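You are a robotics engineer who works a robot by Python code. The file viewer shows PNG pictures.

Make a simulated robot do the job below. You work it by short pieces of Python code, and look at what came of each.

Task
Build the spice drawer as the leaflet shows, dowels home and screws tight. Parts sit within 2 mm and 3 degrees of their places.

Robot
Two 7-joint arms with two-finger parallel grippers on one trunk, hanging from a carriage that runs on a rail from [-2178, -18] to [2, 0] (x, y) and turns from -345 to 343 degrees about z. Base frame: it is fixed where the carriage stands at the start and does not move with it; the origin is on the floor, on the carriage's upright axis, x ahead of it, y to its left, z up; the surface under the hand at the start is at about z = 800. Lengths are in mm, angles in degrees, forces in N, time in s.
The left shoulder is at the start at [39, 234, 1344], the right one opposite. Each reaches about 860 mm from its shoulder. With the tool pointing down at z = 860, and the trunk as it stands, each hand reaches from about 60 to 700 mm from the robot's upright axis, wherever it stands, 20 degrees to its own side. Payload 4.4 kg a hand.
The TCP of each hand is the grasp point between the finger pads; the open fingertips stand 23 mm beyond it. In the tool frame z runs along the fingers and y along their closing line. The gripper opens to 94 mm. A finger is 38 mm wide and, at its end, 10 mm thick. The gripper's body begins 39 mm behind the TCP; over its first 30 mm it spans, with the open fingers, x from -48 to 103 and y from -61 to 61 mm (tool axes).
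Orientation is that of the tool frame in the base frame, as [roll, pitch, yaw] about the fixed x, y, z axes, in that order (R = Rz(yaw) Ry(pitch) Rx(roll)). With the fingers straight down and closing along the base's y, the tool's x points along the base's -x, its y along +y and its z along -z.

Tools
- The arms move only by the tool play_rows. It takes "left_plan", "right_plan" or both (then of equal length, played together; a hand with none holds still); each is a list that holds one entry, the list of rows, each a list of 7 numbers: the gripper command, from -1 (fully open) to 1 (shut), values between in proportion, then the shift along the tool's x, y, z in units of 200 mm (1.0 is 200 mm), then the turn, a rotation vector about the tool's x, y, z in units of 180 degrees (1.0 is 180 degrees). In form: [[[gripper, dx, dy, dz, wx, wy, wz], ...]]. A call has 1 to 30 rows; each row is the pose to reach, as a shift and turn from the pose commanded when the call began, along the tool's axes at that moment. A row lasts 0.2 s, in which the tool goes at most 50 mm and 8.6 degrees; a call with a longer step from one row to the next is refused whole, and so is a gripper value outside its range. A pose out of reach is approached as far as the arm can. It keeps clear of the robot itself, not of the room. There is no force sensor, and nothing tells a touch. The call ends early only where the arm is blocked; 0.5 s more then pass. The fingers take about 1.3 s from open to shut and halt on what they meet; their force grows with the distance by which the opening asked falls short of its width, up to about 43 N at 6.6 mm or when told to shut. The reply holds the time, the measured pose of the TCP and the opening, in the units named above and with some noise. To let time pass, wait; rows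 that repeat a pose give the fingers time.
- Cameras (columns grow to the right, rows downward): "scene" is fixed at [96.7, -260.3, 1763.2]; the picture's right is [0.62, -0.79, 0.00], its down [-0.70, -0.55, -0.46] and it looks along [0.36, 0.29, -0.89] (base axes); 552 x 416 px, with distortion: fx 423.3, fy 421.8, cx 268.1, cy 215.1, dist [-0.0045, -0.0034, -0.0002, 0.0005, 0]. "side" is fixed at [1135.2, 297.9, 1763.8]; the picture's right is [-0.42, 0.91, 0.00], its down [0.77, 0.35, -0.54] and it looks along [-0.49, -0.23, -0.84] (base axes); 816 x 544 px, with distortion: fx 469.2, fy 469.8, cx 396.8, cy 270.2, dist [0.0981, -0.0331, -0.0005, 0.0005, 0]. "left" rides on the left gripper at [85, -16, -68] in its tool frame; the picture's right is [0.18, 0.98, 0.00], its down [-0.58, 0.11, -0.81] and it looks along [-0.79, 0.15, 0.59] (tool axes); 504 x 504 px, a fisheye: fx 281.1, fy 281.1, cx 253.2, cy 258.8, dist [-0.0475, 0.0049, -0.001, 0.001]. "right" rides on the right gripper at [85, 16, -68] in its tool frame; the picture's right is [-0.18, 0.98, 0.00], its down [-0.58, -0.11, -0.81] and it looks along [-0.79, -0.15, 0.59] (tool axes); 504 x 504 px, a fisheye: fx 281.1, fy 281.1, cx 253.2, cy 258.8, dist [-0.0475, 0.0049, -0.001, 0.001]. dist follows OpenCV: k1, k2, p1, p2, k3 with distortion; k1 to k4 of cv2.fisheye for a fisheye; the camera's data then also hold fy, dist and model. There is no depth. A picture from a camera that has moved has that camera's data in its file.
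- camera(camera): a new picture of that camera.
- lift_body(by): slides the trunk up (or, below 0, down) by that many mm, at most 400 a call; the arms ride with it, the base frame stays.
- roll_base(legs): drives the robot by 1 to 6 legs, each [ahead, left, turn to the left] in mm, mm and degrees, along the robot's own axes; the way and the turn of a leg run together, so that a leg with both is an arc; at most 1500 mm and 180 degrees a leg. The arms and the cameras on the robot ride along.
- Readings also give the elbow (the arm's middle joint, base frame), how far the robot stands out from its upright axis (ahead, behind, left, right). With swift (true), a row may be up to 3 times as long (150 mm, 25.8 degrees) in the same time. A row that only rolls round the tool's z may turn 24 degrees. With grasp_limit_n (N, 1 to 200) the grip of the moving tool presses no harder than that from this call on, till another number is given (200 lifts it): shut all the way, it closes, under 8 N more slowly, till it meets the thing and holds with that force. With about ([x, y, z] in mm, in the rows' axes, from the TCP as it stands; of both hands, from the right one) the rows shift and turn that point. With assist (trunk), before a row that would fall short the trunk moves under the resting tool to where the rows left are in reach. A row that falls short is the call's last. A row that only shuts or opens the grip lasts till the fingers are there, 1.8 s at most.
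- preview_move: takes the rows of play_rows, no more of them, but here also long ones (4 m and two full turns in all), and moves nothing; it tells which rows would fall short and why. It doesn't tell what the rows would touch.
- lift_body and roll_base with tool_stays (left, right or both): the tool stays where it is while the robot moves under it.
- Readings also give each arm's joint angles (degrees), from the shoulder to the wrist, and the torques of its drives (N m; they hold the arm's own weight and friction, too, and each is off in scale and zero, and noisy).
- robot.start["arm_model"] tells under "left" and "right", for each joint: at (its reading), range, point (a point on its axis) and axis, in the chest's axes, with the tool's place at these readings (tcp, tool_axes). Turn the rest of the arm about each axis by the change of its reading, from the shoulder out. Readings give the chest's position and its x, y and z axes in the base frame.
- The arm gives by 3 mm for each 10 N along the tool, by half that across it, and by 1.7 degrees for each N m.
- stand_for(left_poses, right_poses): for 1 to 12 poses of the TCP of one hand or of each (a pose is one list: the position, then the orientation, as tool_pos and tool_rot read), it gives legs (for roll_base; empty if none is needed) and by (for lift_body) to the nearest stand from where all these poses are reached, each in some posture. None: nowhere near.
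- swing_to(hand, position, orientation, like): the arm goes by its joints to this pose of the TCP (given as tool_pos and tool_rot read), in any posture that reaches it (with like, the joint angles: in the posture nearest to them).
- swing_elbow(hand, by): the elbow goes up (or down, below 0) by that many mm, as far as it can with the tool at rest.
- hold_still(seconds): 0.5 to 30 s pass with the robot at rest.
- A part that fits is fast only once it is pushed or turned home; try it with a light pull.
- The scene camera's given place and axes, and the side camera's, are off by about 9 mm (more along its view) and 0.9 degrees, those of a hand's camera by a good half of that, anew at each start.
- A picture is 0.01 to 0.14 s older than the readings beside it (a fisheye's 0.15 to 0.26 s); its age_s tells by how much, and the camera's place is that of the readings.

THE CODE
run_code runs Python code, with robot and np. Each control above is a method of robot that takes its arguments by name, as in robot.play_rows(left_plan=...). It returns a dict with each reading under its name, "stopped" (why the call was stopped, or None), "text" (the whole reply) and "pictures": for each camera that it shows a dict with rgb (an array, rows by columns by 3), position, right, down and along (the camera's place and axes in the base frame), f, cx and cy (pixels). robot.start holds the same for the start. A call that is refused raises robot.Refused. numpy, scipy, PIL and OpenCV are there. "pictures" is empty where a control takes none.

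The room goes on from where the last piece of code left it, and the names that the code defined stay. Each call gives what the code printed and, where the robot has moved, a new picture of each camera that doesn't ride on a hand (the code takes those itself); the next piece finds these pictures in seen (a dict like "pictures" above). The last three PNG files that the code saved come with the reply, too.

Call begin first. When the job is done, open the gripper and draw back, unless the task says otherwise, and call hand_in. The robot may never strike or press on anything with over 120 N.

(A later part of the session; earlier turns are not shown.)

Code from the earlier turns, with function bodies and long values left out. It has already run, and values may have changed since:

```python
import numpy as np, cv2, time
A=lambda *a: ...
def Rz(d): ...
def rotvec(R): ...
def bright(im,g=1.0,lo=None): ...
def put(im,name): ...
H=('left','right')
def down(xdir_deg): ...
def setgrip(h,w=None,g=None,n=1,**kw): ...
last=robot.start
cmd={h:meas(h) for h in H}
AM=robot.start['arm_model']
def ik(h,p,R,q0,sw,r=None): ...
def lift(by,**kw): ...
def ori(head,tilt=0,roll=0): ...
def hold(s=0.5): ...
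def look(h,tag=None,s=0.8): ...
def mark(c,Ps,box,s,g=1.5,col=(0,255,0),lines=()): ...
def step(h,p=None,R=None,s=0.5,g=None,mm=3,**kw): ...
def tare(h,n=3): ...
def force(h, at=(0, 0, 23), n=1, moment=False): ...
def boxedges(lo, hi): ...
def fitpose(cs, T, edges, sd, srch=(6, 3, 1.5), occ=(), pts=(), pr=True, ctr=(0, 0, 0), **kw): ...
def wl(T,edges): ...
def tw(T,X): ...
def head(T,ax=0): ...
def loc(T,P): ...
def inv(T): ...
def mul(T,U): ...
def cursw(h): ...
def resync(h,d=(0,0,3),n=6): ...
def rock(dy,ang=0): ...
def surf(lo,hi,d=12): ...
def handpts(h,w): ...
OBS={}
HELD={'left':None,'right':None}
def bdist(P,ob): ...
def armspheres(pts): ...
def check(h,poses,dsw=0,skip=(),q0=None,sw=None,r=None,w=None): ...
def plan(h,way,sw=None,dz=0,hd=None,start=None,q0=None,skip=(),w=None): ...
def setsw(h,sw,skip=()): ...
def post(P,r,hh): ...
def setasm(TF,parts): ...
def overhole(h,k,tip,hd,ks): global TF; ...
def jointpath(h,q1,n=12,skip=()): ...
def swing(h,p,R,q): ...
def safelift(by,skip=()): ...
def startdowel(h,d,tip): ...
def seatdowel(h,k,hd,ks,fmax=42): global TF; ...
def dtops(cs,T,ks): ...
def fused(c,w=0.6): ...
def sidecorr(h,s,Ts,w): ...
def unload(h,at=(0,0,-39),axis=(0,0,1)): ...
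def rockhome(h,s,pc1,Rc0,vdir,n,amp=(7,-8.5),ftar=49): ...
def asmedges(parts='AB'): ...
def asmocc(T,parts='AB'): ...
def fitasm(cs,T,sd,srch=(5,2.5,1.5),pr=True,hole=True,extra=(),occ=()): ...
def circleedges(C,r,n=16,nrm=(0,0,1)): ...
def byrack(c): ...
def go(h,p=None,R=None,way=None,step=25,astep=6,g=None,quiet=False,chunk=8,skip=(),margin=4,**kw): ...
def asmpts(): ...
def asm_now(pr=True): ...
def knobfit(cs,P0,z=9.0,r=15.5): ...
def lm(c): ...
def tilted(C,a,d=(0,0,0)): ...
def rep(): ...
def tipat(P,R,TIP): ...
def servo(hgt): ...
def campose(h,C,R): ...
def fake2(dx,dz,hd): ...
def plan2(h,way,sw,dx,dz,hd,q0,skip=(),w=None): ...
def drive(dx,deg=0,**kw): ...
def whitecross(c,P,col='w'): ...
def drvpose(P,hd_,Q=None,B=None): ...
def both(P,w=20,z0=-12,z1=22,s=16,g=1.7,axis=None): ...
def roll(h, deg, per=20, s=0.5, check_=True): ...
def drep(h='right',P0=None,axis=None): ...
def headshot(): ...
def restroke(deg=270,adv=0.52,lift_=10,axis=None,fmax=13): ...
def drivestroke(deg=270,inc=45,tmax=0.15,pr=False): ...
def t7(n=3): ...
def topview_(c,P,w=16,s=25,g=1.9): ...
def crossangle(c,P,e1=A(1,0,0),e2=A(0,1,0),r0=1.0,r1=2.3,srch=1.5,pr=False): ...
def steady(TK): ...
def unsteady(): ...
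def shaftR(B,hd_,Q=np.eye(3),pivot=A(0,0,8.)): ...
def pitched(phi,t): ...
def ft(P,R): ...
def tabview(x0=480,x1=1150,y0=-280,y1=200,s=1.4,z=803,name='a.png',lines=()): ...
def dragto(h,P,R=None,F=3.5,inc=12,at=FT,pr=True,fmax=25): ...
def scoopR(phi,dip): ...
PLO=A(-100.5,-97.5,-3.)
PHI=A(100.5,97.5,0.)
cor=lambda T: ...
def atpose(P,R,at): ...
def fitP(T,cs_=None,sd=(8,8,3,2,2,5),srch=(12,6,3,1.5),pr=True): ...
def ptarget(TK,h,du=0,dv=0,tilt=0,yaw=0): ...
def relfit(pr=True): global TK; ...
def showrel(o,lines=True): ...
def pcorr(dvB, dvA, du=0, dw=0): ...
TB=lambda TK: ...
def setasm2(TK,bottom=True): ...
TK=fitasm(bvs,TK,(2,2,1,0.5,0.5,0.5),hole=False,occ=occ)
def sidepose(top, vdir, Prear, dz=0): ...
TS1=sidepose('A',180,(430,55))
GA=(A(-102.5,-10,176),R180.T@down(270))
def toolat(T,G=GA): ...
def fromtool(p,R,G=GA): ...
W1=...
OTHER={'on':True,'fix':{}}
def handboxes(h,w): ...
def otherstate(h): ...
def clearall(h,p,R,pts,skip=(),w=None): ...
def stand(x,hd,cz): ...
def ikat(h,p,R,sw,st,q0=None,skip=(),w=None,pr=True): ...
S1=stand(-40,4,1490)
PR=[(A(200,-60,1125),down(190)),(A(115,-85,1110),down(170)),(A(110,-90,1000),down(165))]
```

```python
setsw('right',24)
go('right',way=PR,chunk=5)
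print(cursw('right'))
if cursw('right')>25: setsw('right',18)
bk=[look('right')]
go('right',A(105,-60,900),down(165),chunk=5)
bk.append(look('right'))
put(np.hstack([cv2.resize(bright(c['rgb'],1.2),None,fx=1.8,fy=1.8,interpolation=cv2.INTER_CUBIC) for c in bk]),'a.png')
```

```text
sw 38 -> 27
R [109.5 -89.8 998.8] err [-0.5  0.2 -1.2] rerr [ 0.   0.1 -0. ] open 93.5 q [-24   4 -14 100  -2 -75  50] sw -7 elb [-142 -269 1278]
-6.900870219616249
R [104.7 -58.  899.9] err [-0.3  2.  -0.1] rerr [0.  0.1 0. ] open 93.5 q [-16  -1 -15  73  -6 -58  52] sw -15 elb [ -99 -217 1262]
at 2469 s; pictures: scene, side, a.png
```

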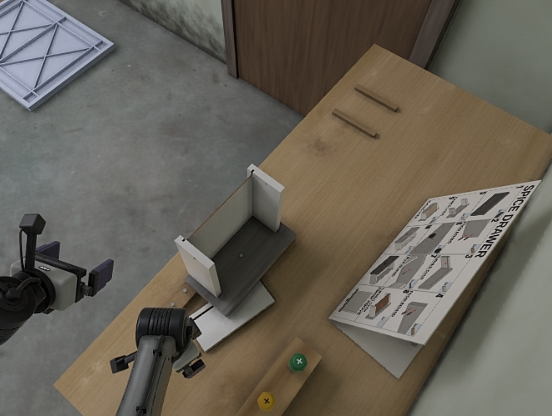

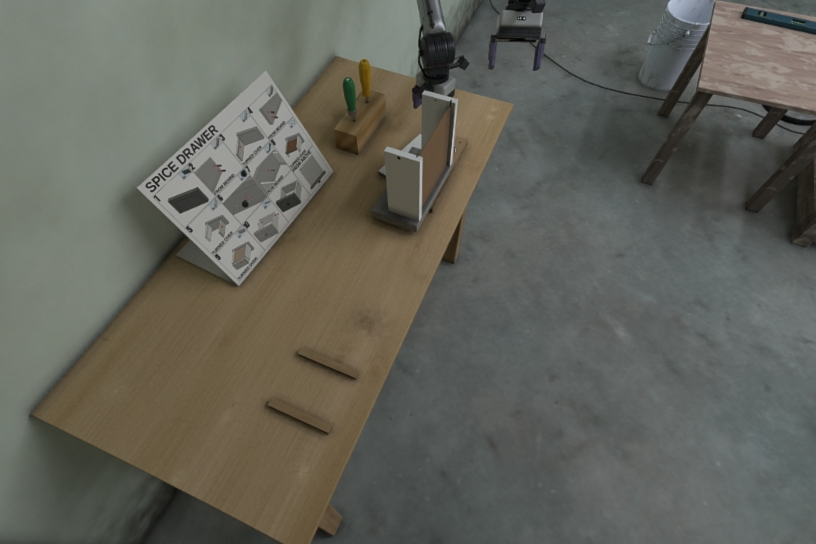

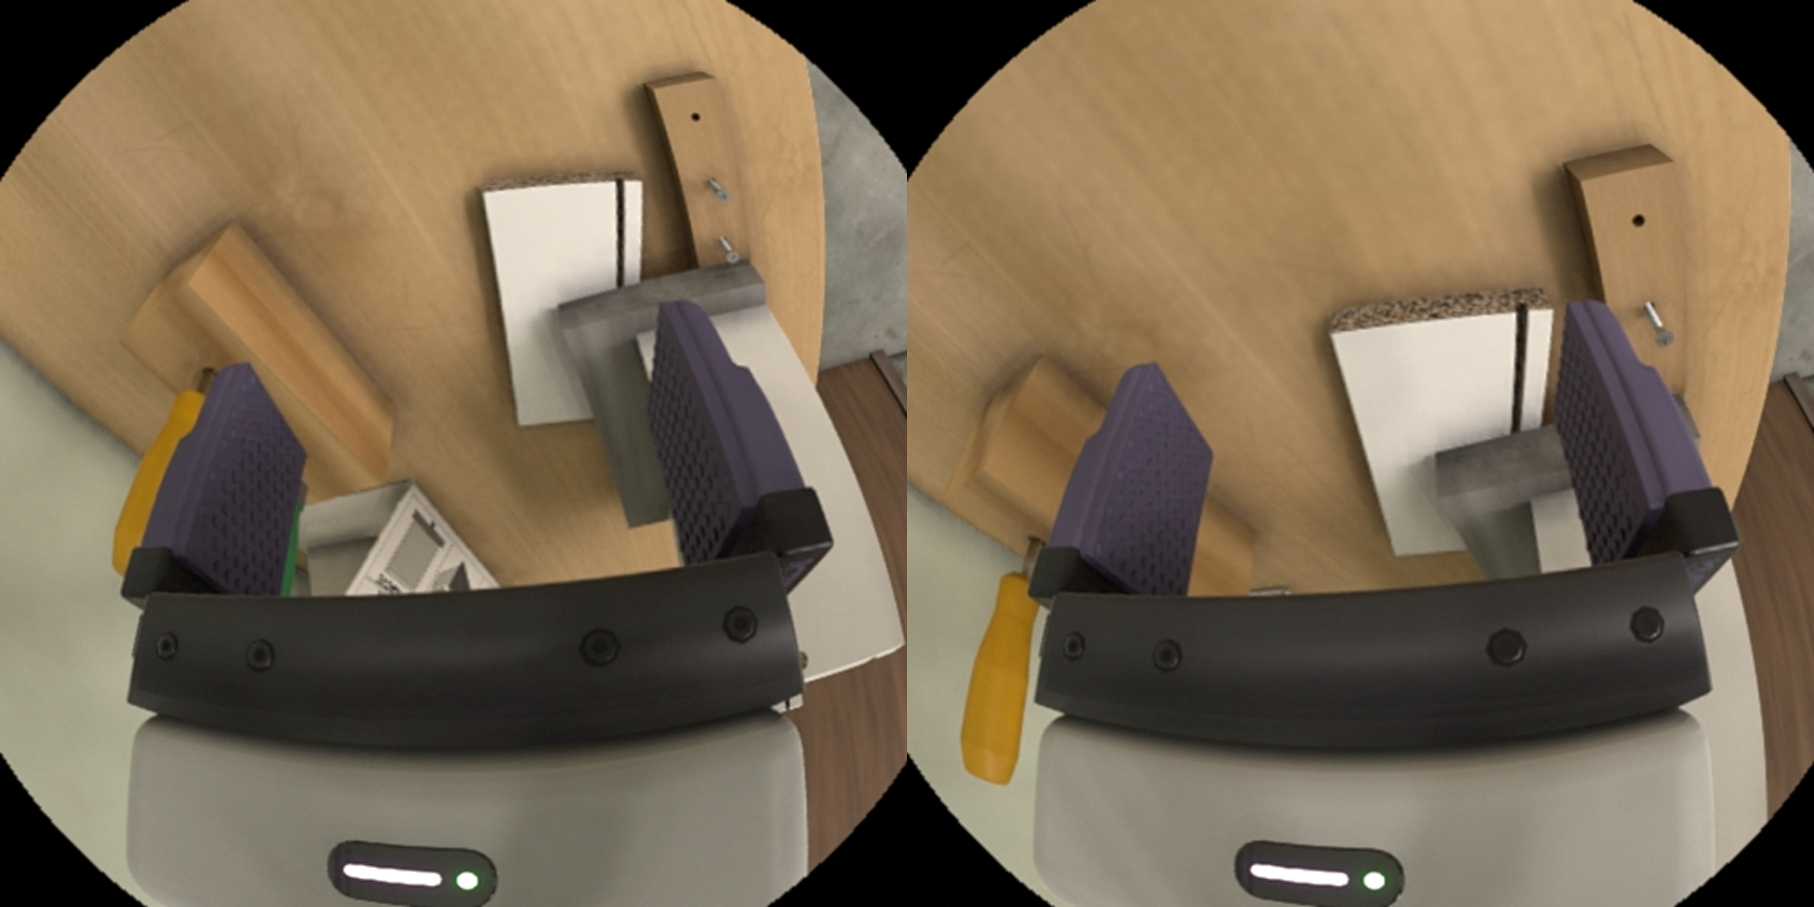

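```python
BLO,BHI=A(-95,-42.5,-15),A(95,42.5,0)
BE=[e for e in boxedges(BLO,BHI) if not(e[0][2]==-15 and e[1][2]==-15)]
TBk=(A(233,-70,815),Rz(-15))
TBk=fitpose(bk,TBk,BE,(5,5,0.3,0.05,0.05,3),srch=(10,6,3,1.5),occ=asmocc(TK)); print(TBk[0],head(TBk))
put(np.hstack([mark(bk[0],[],(240,70,400,260),5,1.2,lines=wl(TBk,BE)),mark(bk[1],[],(220,140,380,330),5,1.2,lines=wl(TBk,BE))]),'a.png')
OBS['back']=(TBk,BLO,BHI)
go('right',A(105,-70,950),down(165))
setsw('right',5)
print(last['trunk travel left (down, up)'])
ikat('left',cmd['left'][0],cmd['left'][1],68,S1); ikat('right',cmd['right'][0],cmd['right'][1],5,S1)
ikat('left',(250,150,1100),ori(0,20),60,S1)
ikat('left',(330,120,1110),ori(320,0),60,S1)
```

```text
fit d [ 1.21  0.03 -1.27  0.01 -0.02 -0.18] n 189 med px 0.18
[234.21 -69.97 813.73] -15.180811454665118
R [104.8 -70.2 950.7] err [-0.2 -0.2  0.7] rerr [0.1 0.1 0.1] open 93.5 q [-21   2 -16  87  -4 -67  52] sw -12 elb [-123 -245 1264]
sw -12 -> -12
[-766.0, 4.0]
l [  90.  130. 1080.] sw 68 res 0 q [  53    1 -149  135   18 -131   -9] lim -16 elb [ 266.  246. 1244.] fing-sideB 111
r [105. -70. 950.] sw 5 res 0 q [-12  24 -58 117   2 -90  80] lim 25 elb [ -33. -365. 1141.] arm-wall 57
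l [ 250  150 1100] sw 60 res 0 q [  29   41  -76  135   18  -95 -103] lim 9 elb [ 118.  467. 1226.] fing-sideB 56
l [ 330  120 1110] sw 60 res 0 q [  41   31  -70  116   49  -99 -150] lim 16 elb [ 197.  417. 1241.] fing-bpanel 63
at 2471 s; pictures: scene, side, a.png
```

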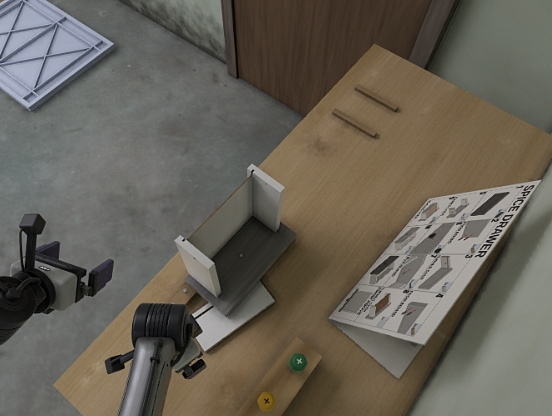

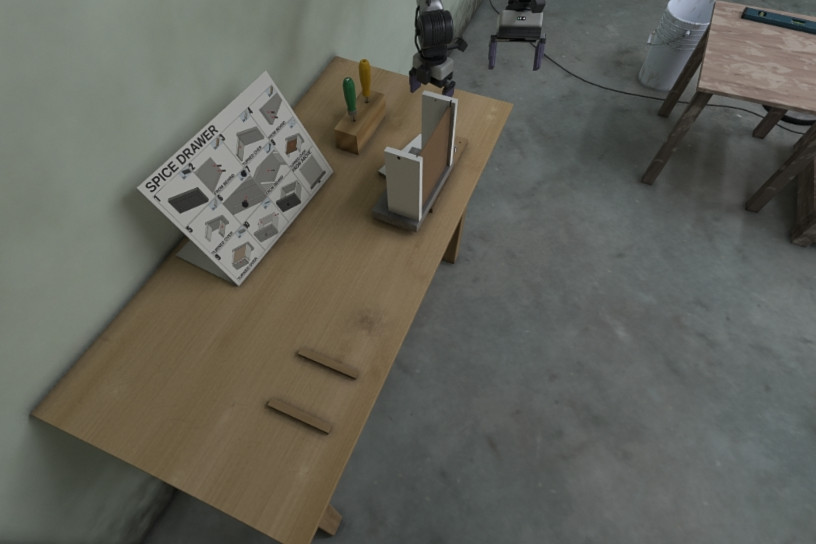

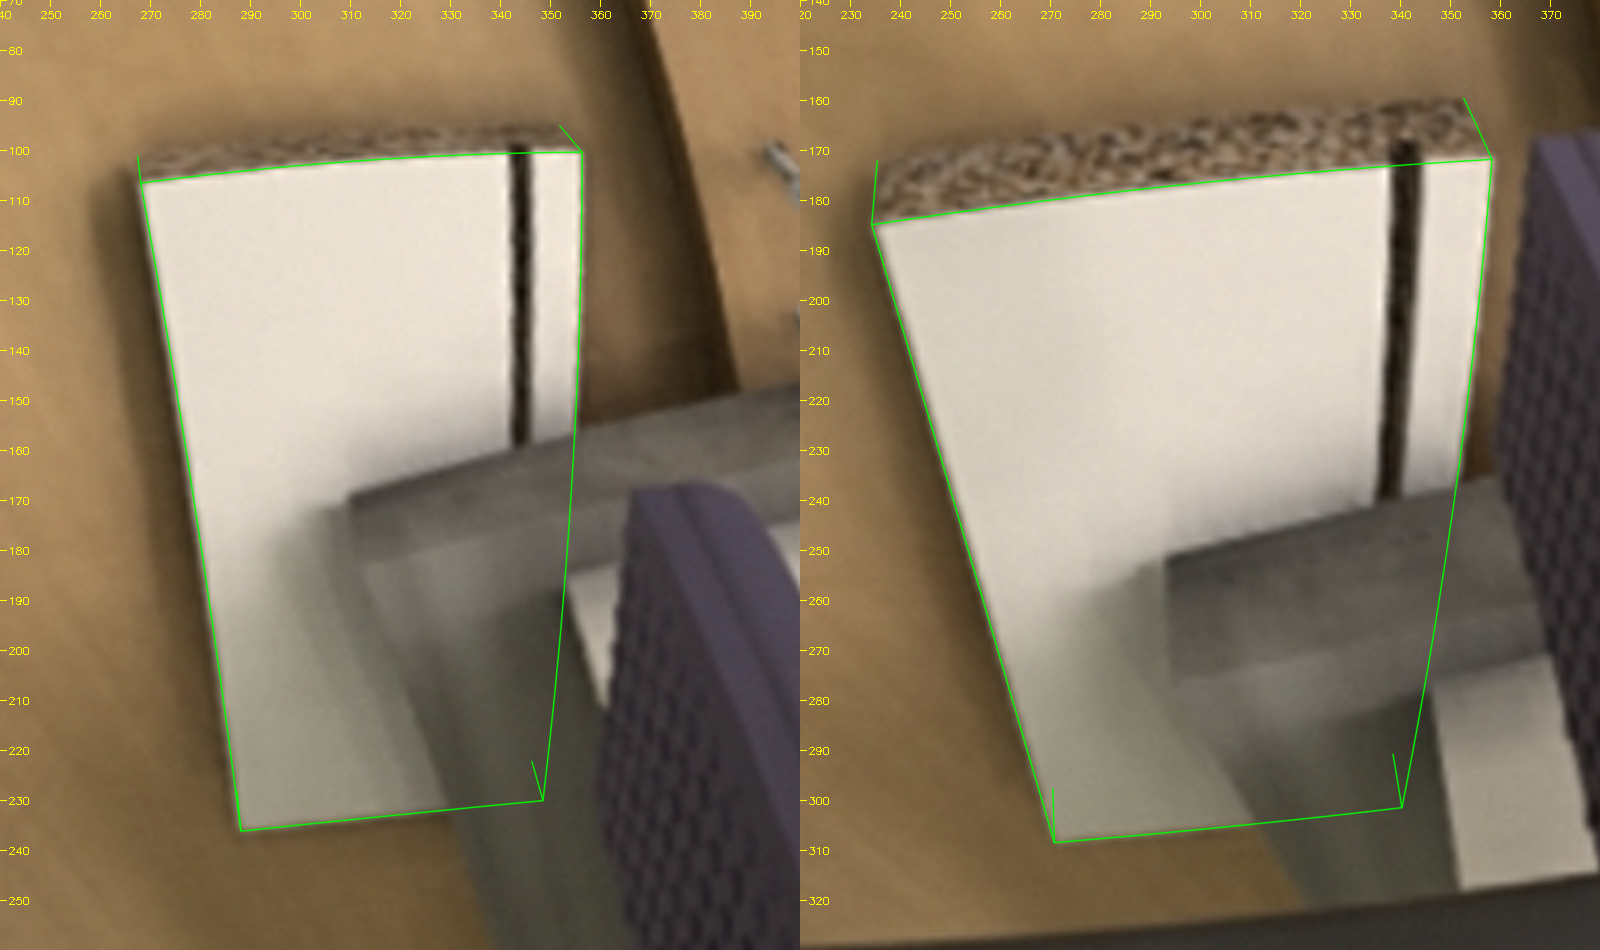

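```python
PL=[(A(150,150,1130),ori(40,15)),(A(220,150,1140),down(100)),(A(280,130,1140),down(170)),(A(300,110,1130),down(220))]
plan('left',PL)
go('left',way=PL)
print(cursw('left'))
ikat('left',cmd['left'][0],cmd['left'][1],cursw('left'),S1)
ikat('right',cmd['right'][0],cmd['right'][1],cursw('right'),S1)
```

```text
[('hand-arm2', 62), ('hand-hand2', 62), ('fing-sideB', 77)] res 0 lim [107  28  26  37 111  24  81] q [ 51   5 -89  72  53 -76  91]
PREVIEW left hand would fall short: row 28, 29, 30 (row 28: joint 3, 7 at its end (1 is at the shoulder); short by 1.0 mm and 59.0 degrees; another posture of the arm reaches the last pose; with assist the robot looks for a place from which the rows are in reach)
Traceback (most recent call last):
  File "code234", line 4, in <module>
    go('left',way=PL)
    ~~^^^^^^^^^^^^^^^
Stop: preview
at 2471 s; pictures: scene, side
```

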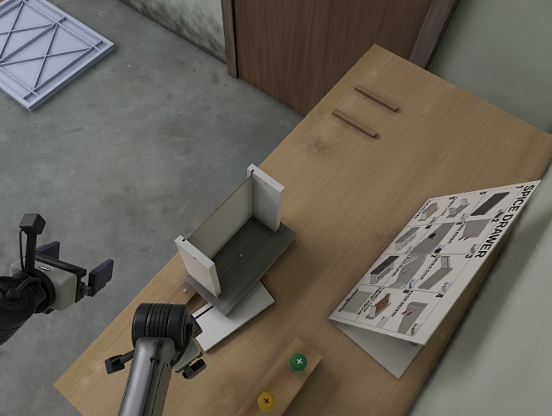

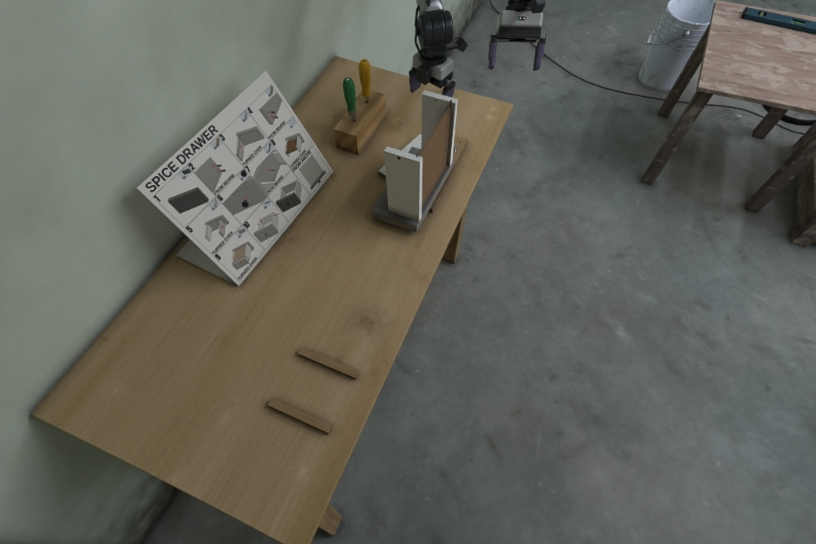

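```python
for wp in PL:
    go('left',*wp); print(round(cursw('left')))
    if cursw('left')>78: setsw('left',60)
ikat('left',cmd['left'][0],cmd['left'][1],cursw('left'),S1)
ikat('right',cmd['right'][0],cmd['right'][1],cursw('right'),S1)
```

```text
L [ 149.5  150.3 1129.4] err [-0.5  0.3 -0.6] rerr [ 0.1 -0.1 -0.2] open 94.1 q [  47   21 -103  106   28  -85  -62] sw 72 elb [  19  422 1376]
72
L [ 222.3  149.5 1140.4] err [ 2.3 -0.5  0.4] rerr [-0.1 -0.1 -0.1] open 94.1 q [ 39  18 -78  93  41 -86 -28] sw 57 elb [   6  392 1346]
57
L [ 280.3  130.  1139.5] err [ 0.3  0.  -0.5] rerr [-0.1  0.  -0.1] open 94.1 q [ 32   6 -62  79  31 -91  27] sw 38 elb [  13  313 1321]
38
L [ 299.3  109.8 1129.3] err [-0.7 -0.2 -0.7] rerr [-0.  -0.   0.1] open 94.1 q [ 27  -4 -49  72  18 -92  68] sw 22 elb [   9  253 1305]
22
l [ 300.  110. 1130.] sw 21.98291006047162 res 0 q [  14   13  -39  122   23 -123   86] lim -8 elb [  91.  309. 1139.] fing-bpanel 78
r [105. -70. 950.] sw -12.03736689691026 res 0 q [-23  16 -44 117  -5 -90  65] lim 25 elb [-103. -320. 1145.] body-sideB 65
at 2481 s; pictures: scene, side
```

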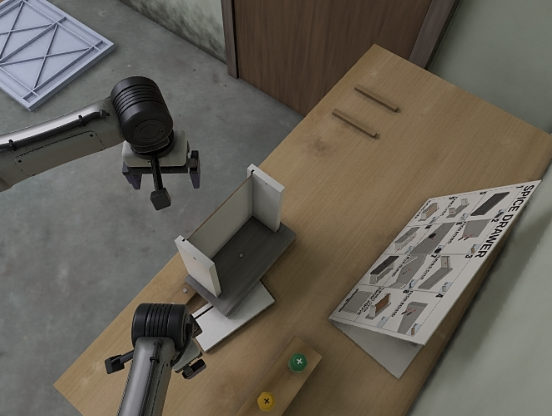

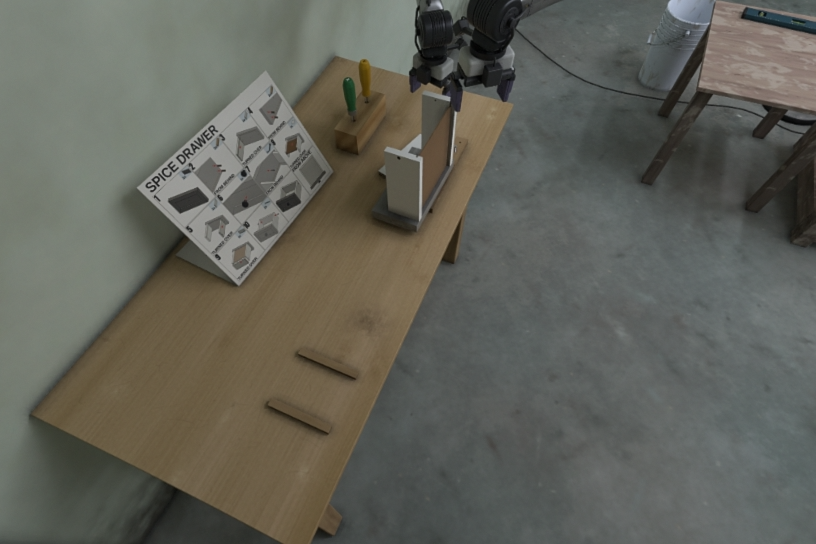

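```python
setsw('left',60)
drive(50,-8,tool_stays='both'); print([round(cursw(h)) for h in H])
lift(-70,tool_stays='both'); print([round(cursw(h)) for h in H])
go('left',A(380,70,1120),down(235)); print([round(cursw(h)) for h in H])
```

```text
sw 22 -> 59
['time: 2484.7', 'trunk travel left (down, up): [-766.0, 4.0]', 'robot x, y, heading: [-95.6, -1.1, 12.0]', 'stands out: [458.0, 159.0, 391.0, 297.0]', 'chest position: [-94.0, -0.6, 1629.0]', 'chest axes: [[0.9782, 0.2077, -0.0001], [-0.2077, 0.9782, 0.0], [0.0001, 0.0001, 1.0]]']
L [ 301.7  110.  1130.1] err [1.7 0.  0.1] rerr [ 0.1 -0.2 -0.2] open 94.1 q [ 41  18 -80  90  43 -83  99] sw 61 elb [ 115  373 1356]
R [104.7 -69.9 950.6] err [-0.3  0.1  0.6] rerr [ 0.1 -0.  -0.2] open 93.5 q [-23   0 -21  87  -9 -66  50] sw -24 elb [-128 -234 1271]
[61, -24]
L [ 299.2  109.7 1130.3] err [-0.8 -0.3  0.3] rerr [ 0.  -0.4 -0.2] open 94.1 q [ 44  20 -78 100  47 -91 102] sw 60 elb [ 129  388 1307]
R [104.5 -70.  950.8] err [-0.5  0.   0.8] rerr [ 0.1 -0.  -0.2] open 93.5 q [-28   1 -22 103  -9 -77  49] sw -24 elb [-153 -246 1212]
[60, -24]
L [ 379.5   68.6 1120.4] err [-0.5 -1.4  0.4] rerr [ 0.1 -0.2 -0.1] open 94.1 q [ 46   8 -73  79  46 -89 108] sw 55 elb [ 164  316 1307]
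[55, -24]
at 2488 s; pictures: scene, side
```

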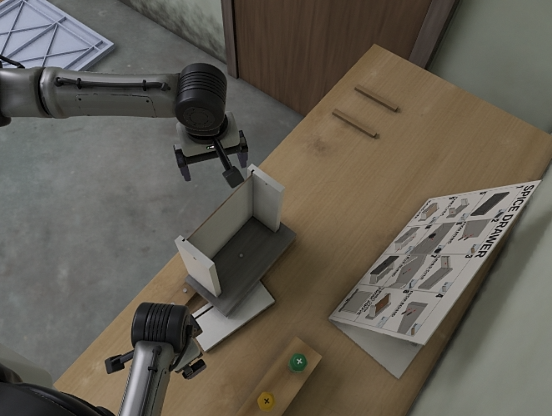

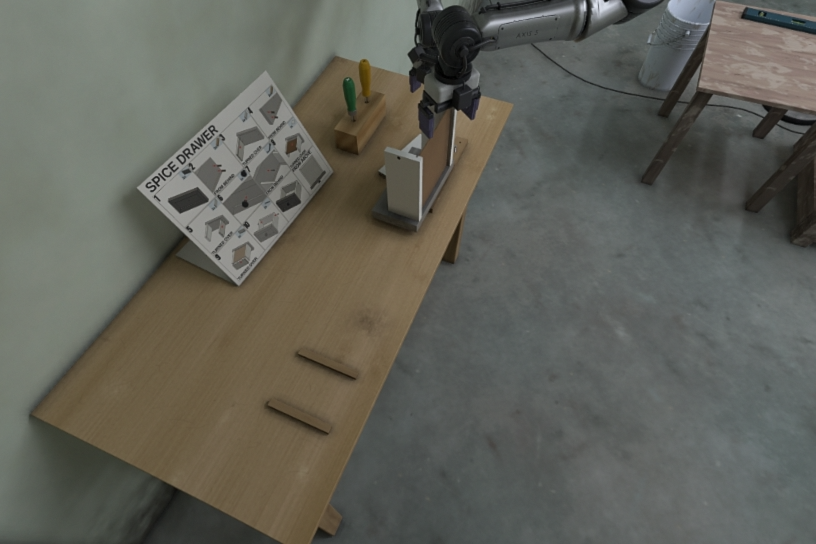

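```python
drive(55,-8,tool_stays='both'); 
lift(-60,tool_stays='both'); print([round(cursw(h)) for h in H])
for h in H: resync(h)
HELD['left']=loc(GA,asmpts())
ASM=('front','sideA','sideB','bpanel','knob')
keepO={k:OBS.pop(k) for k in ASM}
for sw in (30,45,60): plan('left',W1[1:],sw=sw,start=W1[0],w=15,q0=(50,10,-70,80,50,-90,150),skip=('rack','back'))
OBS.update(keepO); HELD['left']=None
```

```text
['time: 2490.3', 'trunk travel left (down, up): [-696.0, 74.0]', 'robot x, y, heading: [-38.1, 1.5, 4.1]', 'stands out: [481.0, 209.0, 408.0, 301.0]', 'chest position: [-38.6, -0.9, 1559.5]', 'chest axes: [[0.9976, 0.0696, -0.0002], [-0.0696, 0.9976, -0.0001], [0.0002, 0.0002, 1.0]]']
L [ 379.9   68.2 1120.7] err [-0.1 -1.8  0.7] rerr [ 0.  -0.6 -0.4] open 94.1 q [ 40  20 -72  98  44 -92 120] sw 56 elb [ 220  355 1287]
R [105.7 -68.3 950.4] err [0.7 1.7 0.4] rerr [ 0.1 -0.1 -0.2] open 93.5 q [-31   1 -27 104 -13 -75  47] sw -35 elb [-154 -237 1222]
L [ 379.9   68.4 1120.8] err [-0.1 -1.6  0.8] rerr [ 0.  -0.6 -0.4] open 94.1 q [ 44  21 -70 104  48 -99 122] sw 56 elb [ 232  363 1249]
R [105.6 -68.2 950.9] err [0.6 1.8 0.9] rerr [ 0.1 -0.1 -0.2] open 93.5 q [-34   1 -28 115 -15 -84  45] sw -36 elb [-169 -237 1174]
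[56, -36]
resync [-1.38 -0.01  0.31 -0.01 -0.62 -0.39] [0.47 0.49 0.4 ]
resync [ 0.44  0.48  0.06  0.02 -0.11 -0.28] [0.31 0.29 0.25]
[('held-table', 2), ('held-rscrews', 11), ('held-hand2', 65)] res 0 lim [88 16 93 39 40 10 33] q [ 26   6 -35  41 124 -78 -29]
[('held-table', 2), ('held-rscrews', 11), ('held-hand2', 65)] res 0 lim [93 20 81 39 25 15 25] q [ 30  10 -50  41 139 -74 -33]
[('held-table', 2), ('held-rscrews', 11), ('held-hand2', 65)] res 0 lim [99 23 68 39 10 23 18] q [ 34  13 -65  41 154 -71 -38]
at 2505 s; pictures: scene, side
```

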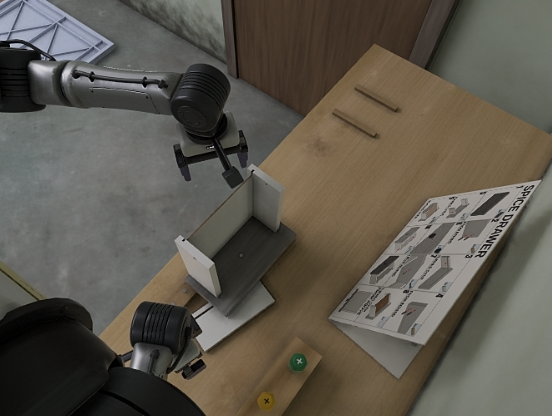

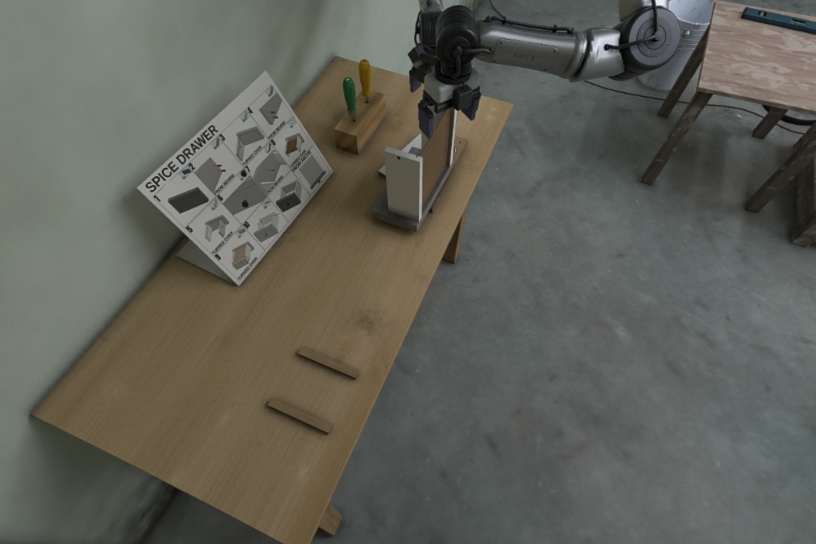

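```python
import linecache
ks=[k for k in linecache.cache if k.startswith('code')]
ks.sort(key=lambda k:int(k[4:]))
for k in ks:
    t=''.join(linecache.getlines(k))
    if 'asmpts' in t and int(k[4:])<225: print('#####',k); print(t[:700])
```

```text
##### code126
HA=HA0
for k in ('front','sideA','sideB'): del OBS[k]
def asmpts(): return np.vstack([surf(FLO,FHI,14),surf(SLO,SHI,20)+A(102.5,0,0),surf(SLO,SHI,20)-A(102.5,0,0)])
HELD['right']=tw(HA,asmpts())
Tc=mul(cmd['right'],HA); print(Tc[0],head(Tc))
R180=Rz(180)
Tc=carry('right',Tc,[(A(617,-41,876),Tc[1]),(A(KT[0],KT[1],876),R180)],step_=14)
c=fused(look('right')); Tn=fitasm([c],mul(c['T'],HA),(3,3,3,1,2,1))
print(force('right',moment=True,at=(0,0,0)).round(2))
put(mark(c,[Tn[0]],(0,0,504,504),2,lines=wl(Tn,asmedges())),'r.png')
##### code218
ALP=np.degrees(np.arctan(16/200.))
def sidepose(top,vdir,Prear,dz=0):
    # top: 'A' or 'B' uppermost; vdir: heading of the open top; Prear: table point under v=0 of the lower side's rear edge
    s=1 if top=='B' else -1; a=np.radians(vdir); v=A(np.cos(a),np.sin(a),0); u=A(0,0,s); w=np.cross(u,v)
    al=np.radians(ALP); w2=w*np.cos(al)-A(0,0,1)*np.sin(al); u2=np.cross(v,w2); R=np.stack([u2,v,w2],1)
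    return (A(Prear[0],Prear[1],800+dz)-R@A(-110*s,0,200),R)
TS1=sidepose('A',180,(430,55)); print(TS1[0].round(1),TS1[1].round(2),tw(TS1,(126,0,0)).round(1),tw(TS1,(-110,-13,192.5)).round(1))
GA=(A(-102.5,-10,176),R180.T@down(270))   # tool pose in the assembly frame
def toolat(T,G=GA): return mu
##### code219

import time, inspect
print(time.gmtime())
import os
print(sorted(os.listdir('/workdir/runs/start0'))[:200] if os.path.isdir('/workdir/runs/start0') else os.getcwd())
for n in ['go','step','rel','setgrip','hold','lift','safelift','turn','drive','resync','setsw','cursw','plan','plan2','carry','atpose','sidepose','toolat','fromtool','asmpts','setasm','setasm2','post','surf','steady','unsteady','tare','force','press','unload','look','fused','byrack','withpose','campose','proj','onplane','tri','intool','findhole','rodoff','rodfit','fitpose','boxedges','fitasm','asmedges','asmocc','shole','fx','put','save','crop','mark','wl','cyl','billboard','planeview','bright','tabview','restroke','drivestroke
at 2505 s; pictures: none, as the robot has not moved
```

```python
GA=(A(-102.5,-10,173),GA[1])
g=toolat(TK); Rg=g[1]
setgrip('left',50)
go('left',way=[(A(430,10,1110),down(255)),(g[0]+Rg@A(0,0,-70),Rg)])
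print(cursw('left'))
c1=fused(look('left')); T1=fitasm([c1],TK,(3,3,1,0.7,0.3,1),hole=False,occ=[OBS['bpanel']])
print(TK[0],head(TK),TK[1][:,2]*57.3)
put(mark(c1,[],(0,0,504,504),2.4,lines=wl(T1,asmedges())),'a.png')
```

```text
L [ 377.8   69.8 1121.2] err [-0.8 -0.2  0.9] rerr [-0.  -0.1 -0. ] open 49.6 q [  44   21  -69  104   48 -100  122] sw 56 elb [ 234  362 1248]
L [ 444.9  -15.4 1091.6] err [ 0.5 -1.4  0.6] rerr [ 0.4  0.2 -0. ] open 49.6 q [ 44   3 -65  79  40 -98 147] sw 46 elb [ 258  247 1238]
45.624630207326106
asm [341.26 -13.72 844.3 ] head 179.01 up [-0.   -1.83 57.27] holes 0
[342.25 -14.94 844.65] 179.13848239413602 [-0.11 -1.75 57.27]
at 2508 s; pictures: scene, side, a.png
```

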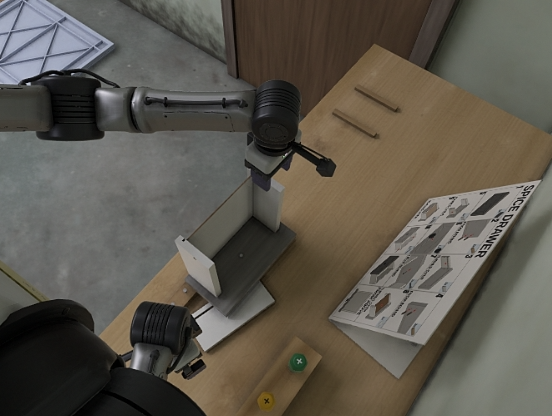

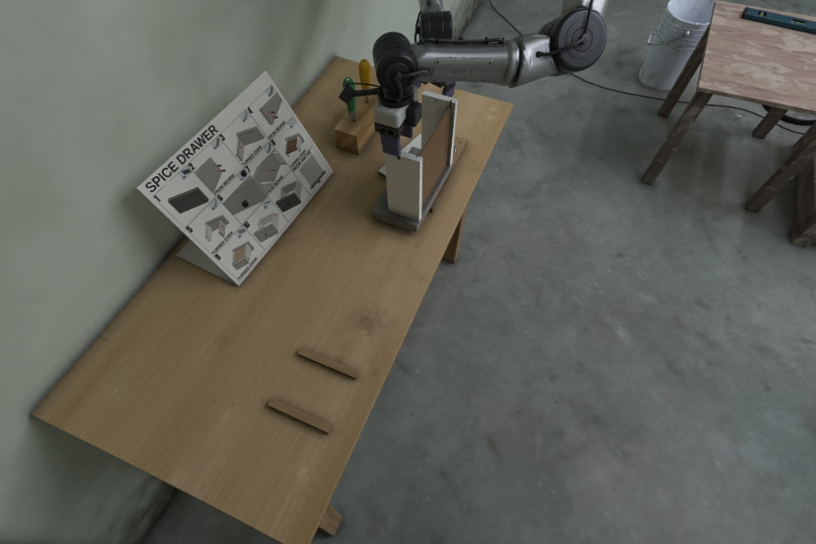

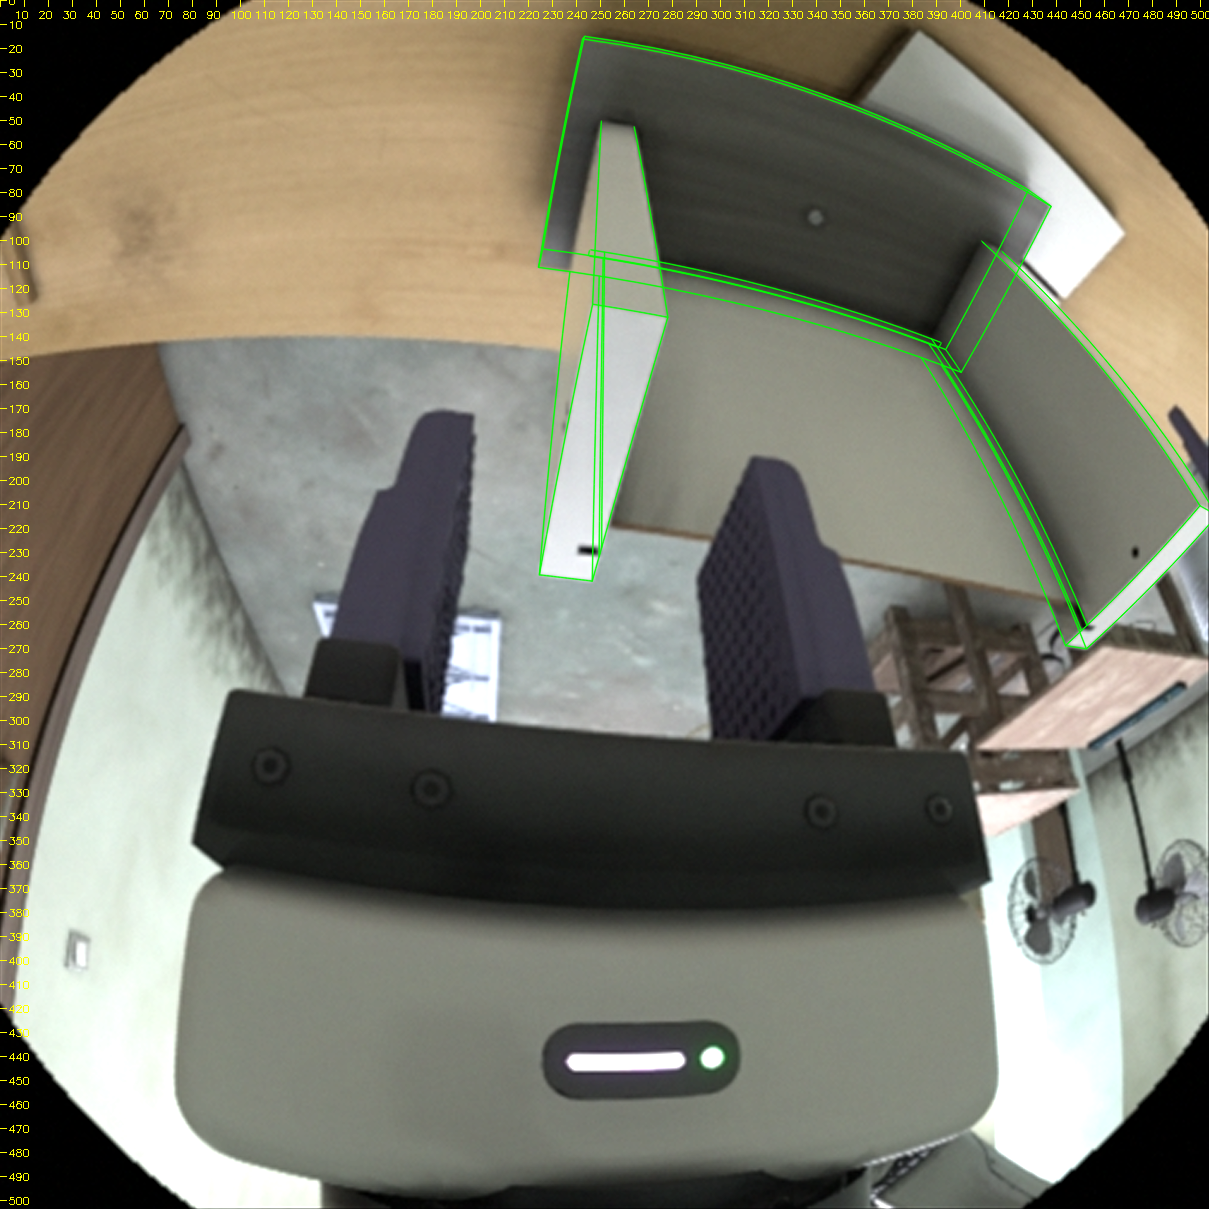

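```python
GA=(A(-102.5,-12,173),GA[1]); TK=T1; setasm2(TK)
g=toolat(TK); Rg=g[1]
go('left',g[0],Rg,step=12,skip=('sideA',),margin=3)
c2=fused(look('left')); T2=fitasm([c2],TK,(2,2,1,0.3,0.3,0.5),hole=False,occ=[OBS['bpanel']])
print('side centre in tool',loc(c2['T'],tw(T2,GA[0])))
```

```text
L [ 444.4  -11.6 1020.9] err [ 0.5 -0.5  0.4] rerr [ 0.3  0.1 -0. ] open 49.6 q [ 41   1 -66  69  36 -89 143] sw 45 elb [ 237  233 1224]
asm [342.39 -13.93 844.09] head 178.94 up [-0.02 -1.69 57.28] holes 0
side centre in tool [-1.89 -1.11  3.44]
at 2511 s; pictures: scene, side
```

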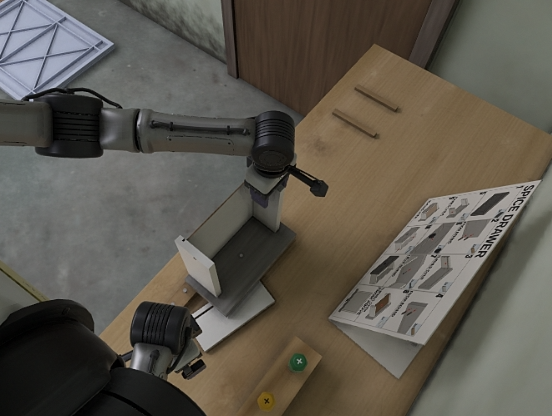

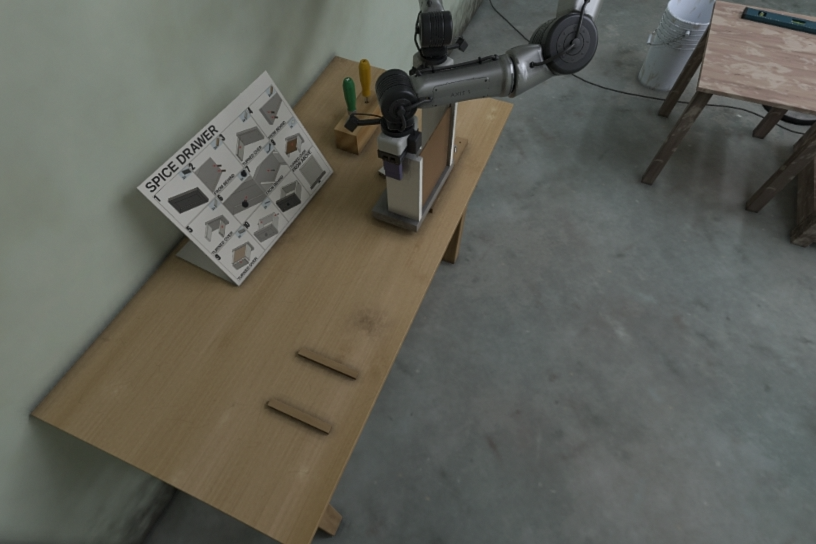

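```python
step('left',cmd['left'][0]+Rg@A(-1.9,-1.1,3.4),Rg)
tare('left')
setgrip('left',g=1,grasp_limit_n=200); hold(0.5)
print(force('left',moment=True,at=(0,0,0),n=2).round(2))
c=fused(look('left')); TA=fitasm([c],T2,(2,2,1,0.5,0.5,1),hole=False,occ=[OBS['bpanel']]); HA=mul(inv(c['T']),TA)
p0=cmd['left'][0].copy()
def refit(h,HA,sd=(2,2,2,1.5,1.5,1.5),pr=False):
    c=fused(look(h,s=0.5)); T=mul(c['T'],HA)
    # turn about the grip, not about the assembly's origin
    ctr=loc(T,c['T'][0]); occ=asmocc(T)+[(TB(T),PLO,PHI)]
    for s in (8,4,2,1.5):
        T=fitpose([c],T,asmedges(),sd,srch=(s,),occ=asmocc(T)+[(TB(T),PLO,PHI)],pr=False,ctr=ctr)
    return c,T,mul(inv(c['T']),T)
HA0=HA
for dz in (4,8,14,22):
    step('left',p0+A(0,0,dz),Rg,mm=2)
    c,Tn,HA=refit('left',HA)
    print(dz,force('left',moment=True,at=(0,0,0)).round(2),last['left_opening'],rotvec(HA[1]@HA0[1].T).round(2),inv(HA)[0].round(1),Tn[0].round(1))
put(mark(c,[],(0,0,504,504),2,lines=wl(Tn,asmedges())),'a.png')
```

```text
L [ 444.8   -9.7 1017. ] err [-0.2 -0.6 -0.1] rerr [ 0.3  0.1 -0. ] open 14.8 q [ 40   1 -66  69  36 -89 143] sw 45 elb [ 239  233 1222]
[ 0.51 -0.58 -0.31  0.1   0.07 -0.02]
asm [342.37 -14.49 844.27] head 178.96 up [-0.02 -1.74 57.27] holes 0
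4 [-2.05  1.42 -6.54 -0.2  -0.44 -0.04] 14.8 [ 0.06  0.01 -0.03] [-102.5  -12.3  172.8] [343.7 -14.2 846.3]
8 [-0.82  1.18 -7.4  -0.22 -0.9  -0.02] 14.8 [ 0.06 -0.14 -0.03] [-102.3  -12.8  173.3] [346.7 -14.6 848.6]
14 [-0.29  0.43 -9.68 -0.15 -1.03 -0.  ] 14.8 [ 0.15 -0.16 -0.09] [-102.3  -12.7  173.5] [344.2 -15.1 856.7]
22 [-0.71  0.69 -9.43 -0.2  -1.06  0.01] 14.8 [ 0.15 -0.17 -0.09] [-102.3  -12.8  173.6] [344.1 -15.4 864.7]
at 2525 s; pictures: scene, side, a.png
```

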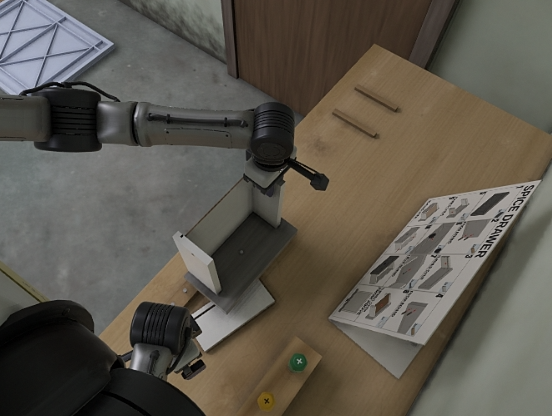

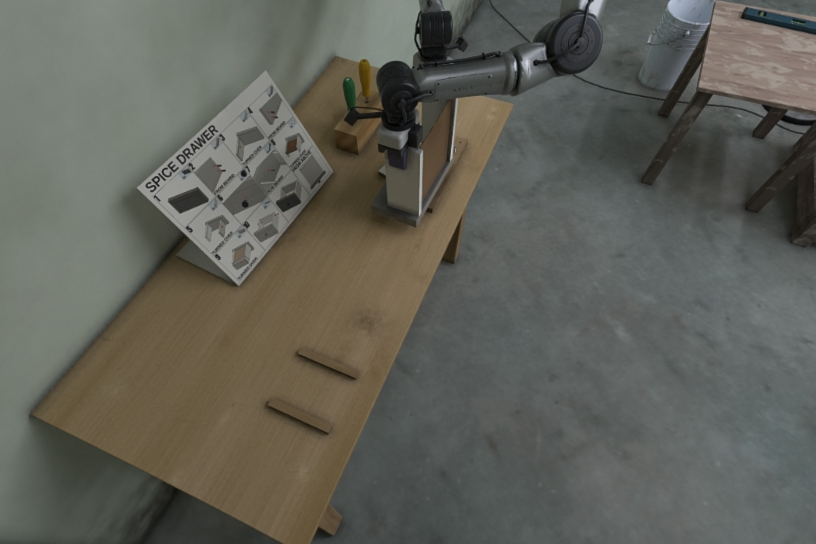

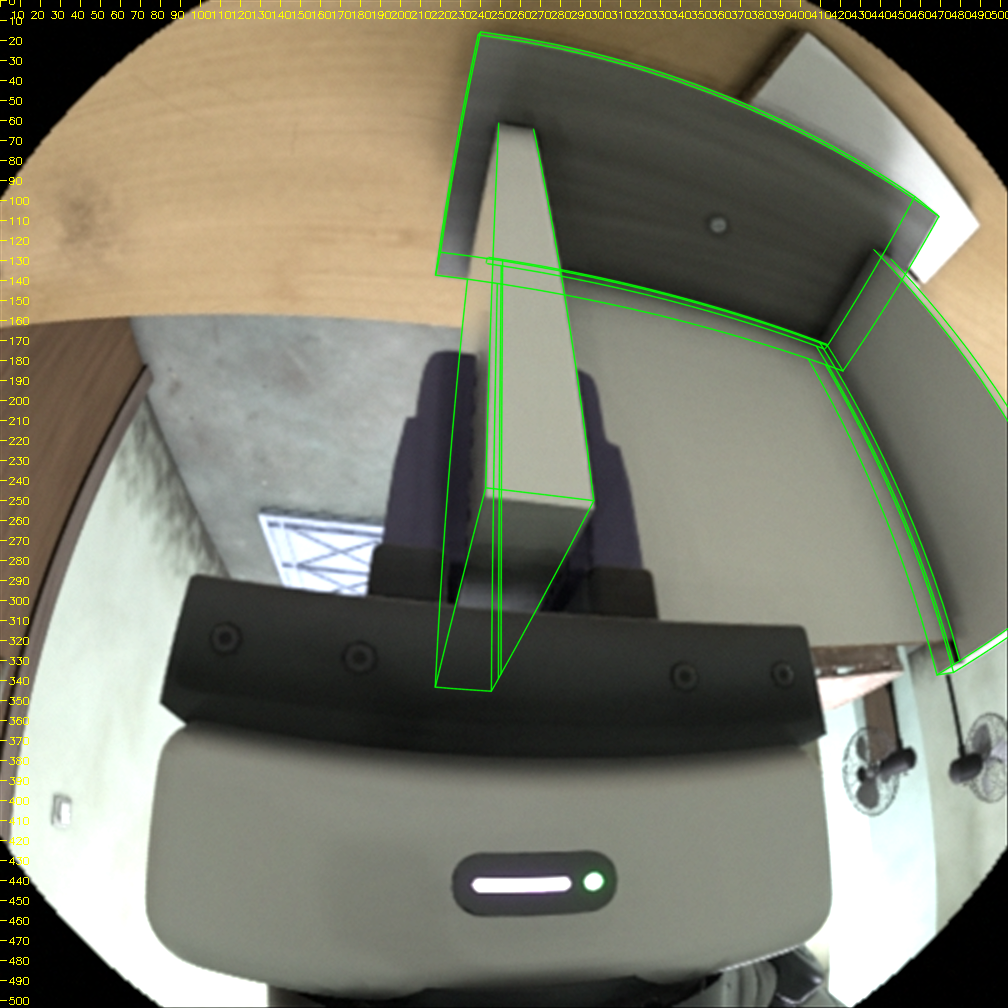

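```python
for k in ASM: OBS.pop(k,None)
HELD['left']=tw(HA,np.vstack([asmpts(),surf((-16,-16,-44),(16,16,-26),16)]))
go('left',cmd['left'][0]+A(0,0,30),step=10,skip=('rack','back','rscrews'))
for wp in W1[1:4]:
    go('left',*wp,step=15,astep=4); print(round(cursw('left')))
c,Tn,HA=refit('left',HA); print(force('left',moment=True,at=(0,0,0)).round(2),rotvec(HA[1]@HA0[1].T).round(2),inv(HA)[0].round(1),Tn[0].round(1))
plan('left',W1[4:7])
```

```text
L [ 446.6  -10.1 1070.2] err [ 1.6 -1.   1.1] rerr [-0.1 -0.3 -0. ] open 14.8 q [ 43   3 -65  77  38 -96 146] sw 45 elb [ 250  246 1231]
L [ 446.   -12.5 1106.7] err [ 1.5 -0.6  0.7] rerr [0.3 0.2 0. ] open 14.8 q [  44    4  -63   82   41 -100  148] sw 45 elb [ 258  253 1238]
45
L [ 469.9  -41.8 1119.9] err [-0.1 -1.8 -0.1] rerr [-0.1  0.6  0.3] open 14.8 q [ 53   0 -71  73  50 -94 106] sw 54 elb [ 292  231 1278]
54
L [ 440.4  -70.2 1129.7] err [ 0.4 -0.2 -0.3] rerr [-0.1  0.1  0.2] open 14.8 q [ 57   0 -79  77  55 -92  70] sw 61 elb [ 303  227 1296]
61
[-1.51  2.15 -9.62 -1.31 -0.24 -0.  ] [ 0.17 -0.23 -0.2 ] [-102.4  -12.6  174.1] [426.2  31.2 955.5]
[('held-rack', 17), ('held-table', 18), ('held-back', 30)] res 0 lim [100  25  69  51  10  26 103] q [ 34  17 -65  53 154 -65 -34]
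at 2535 s; pictures: scene, side
```

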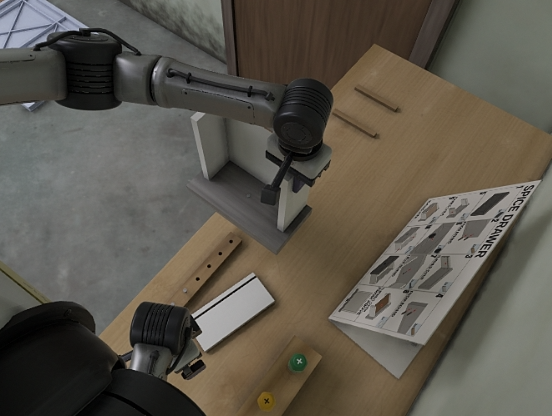

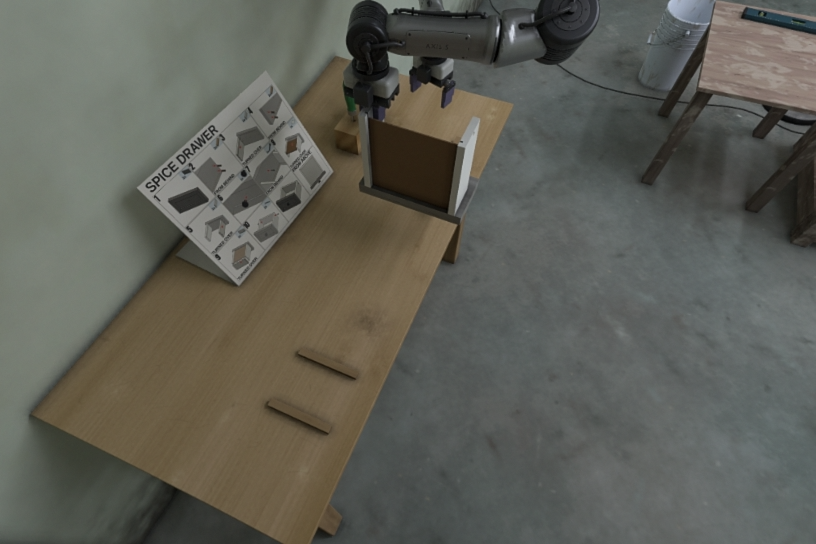

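```python
setsw('left',48)
for wp in W1[4:6]:
    go('left',*wp,step=12,astep=3); print(round(cursw('left')))
    c,Tn,HA=refit('left',HA); print(force('left',moment=True,at=(0,0,0)).round(2),rotvec(HA[1]@HA0[1].T).round(2),inv(HA)[0].round(1),Tn[0].round(1))
tgt=mul(TS1,inv(HA))
go('left',tgt[0]+A(0,0,25),tgt[1],step=12,astep=3); print(round(cursw('left')))
c,Tn,HA=refit('left',HA); print(force('left',moment=True,at=(0,0,0)).round(2),rotvec(HA[1]@HA0[1].T).round(2),inv(HA)[0].round(1),Tn[0].round(1))
print(tw(Tn,[[126,-63,0],[126,63,0],[110,-63,200],[110,22,200]]).round(1))
put(mark(c,[],(0,0,504,504),2,lines=wl(Tn,asmedges())),'a.png')
```

```text
sw 61 -> 60
L [ 441.2  -29.7 1140.3] err [1.2 0.3 0.3] rerr [0.6 0.  0.1] open 14.8 q [ 47  14 -66  91  63 -74  59] sw 53 elb [ 260  317 1248]
53
[-0.33 -0.11 -9.68 -0.17 -0.05  0.07] [ 0.18 -0.   -0.27] [-102.8  -11.8  173.1] [427.2 -27.3 938.8]
L [ 440.7   19.  1124.5] err [ 0.7 -1.  -0.5] rerr [ 0.2  0.1 -0. ] open 14.8 q [ 33  21 -52  89  88 -57  29] sw 47 elb [ 183  366 1206]
47
[ 0.72 -1.56 -9.56  0.69  0.04 -0.11] [-0.02  0.02 -0.22] [-102.7  -12.   172.9] [426.4 -78.1 949.4]
L [ 441.2   44.2 1037.7] err [-0.8 -0.8 -1.5] rerr [ 1.5 -0.1  0.1] open 14.8 q [ 24   9 -34  53 121 -74 -22] sw 29 elb [ 158  285 1164]
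29
[  0.5    0.05 -10.15   1.12  -0.04  -0.03] [-0.38 -0.13 -0.12] [-102.3  -12.9  173.2] [ 429.2 -134.   945.9]
[[ 492.1 -140.3  820. ]
 [ 366.1 -140.7  820.1]
 [ 491.3   60.3  825.6]
 [ 406.3   60.   825.7]]
at 2548 s; pictures: scene, side, a.png
```

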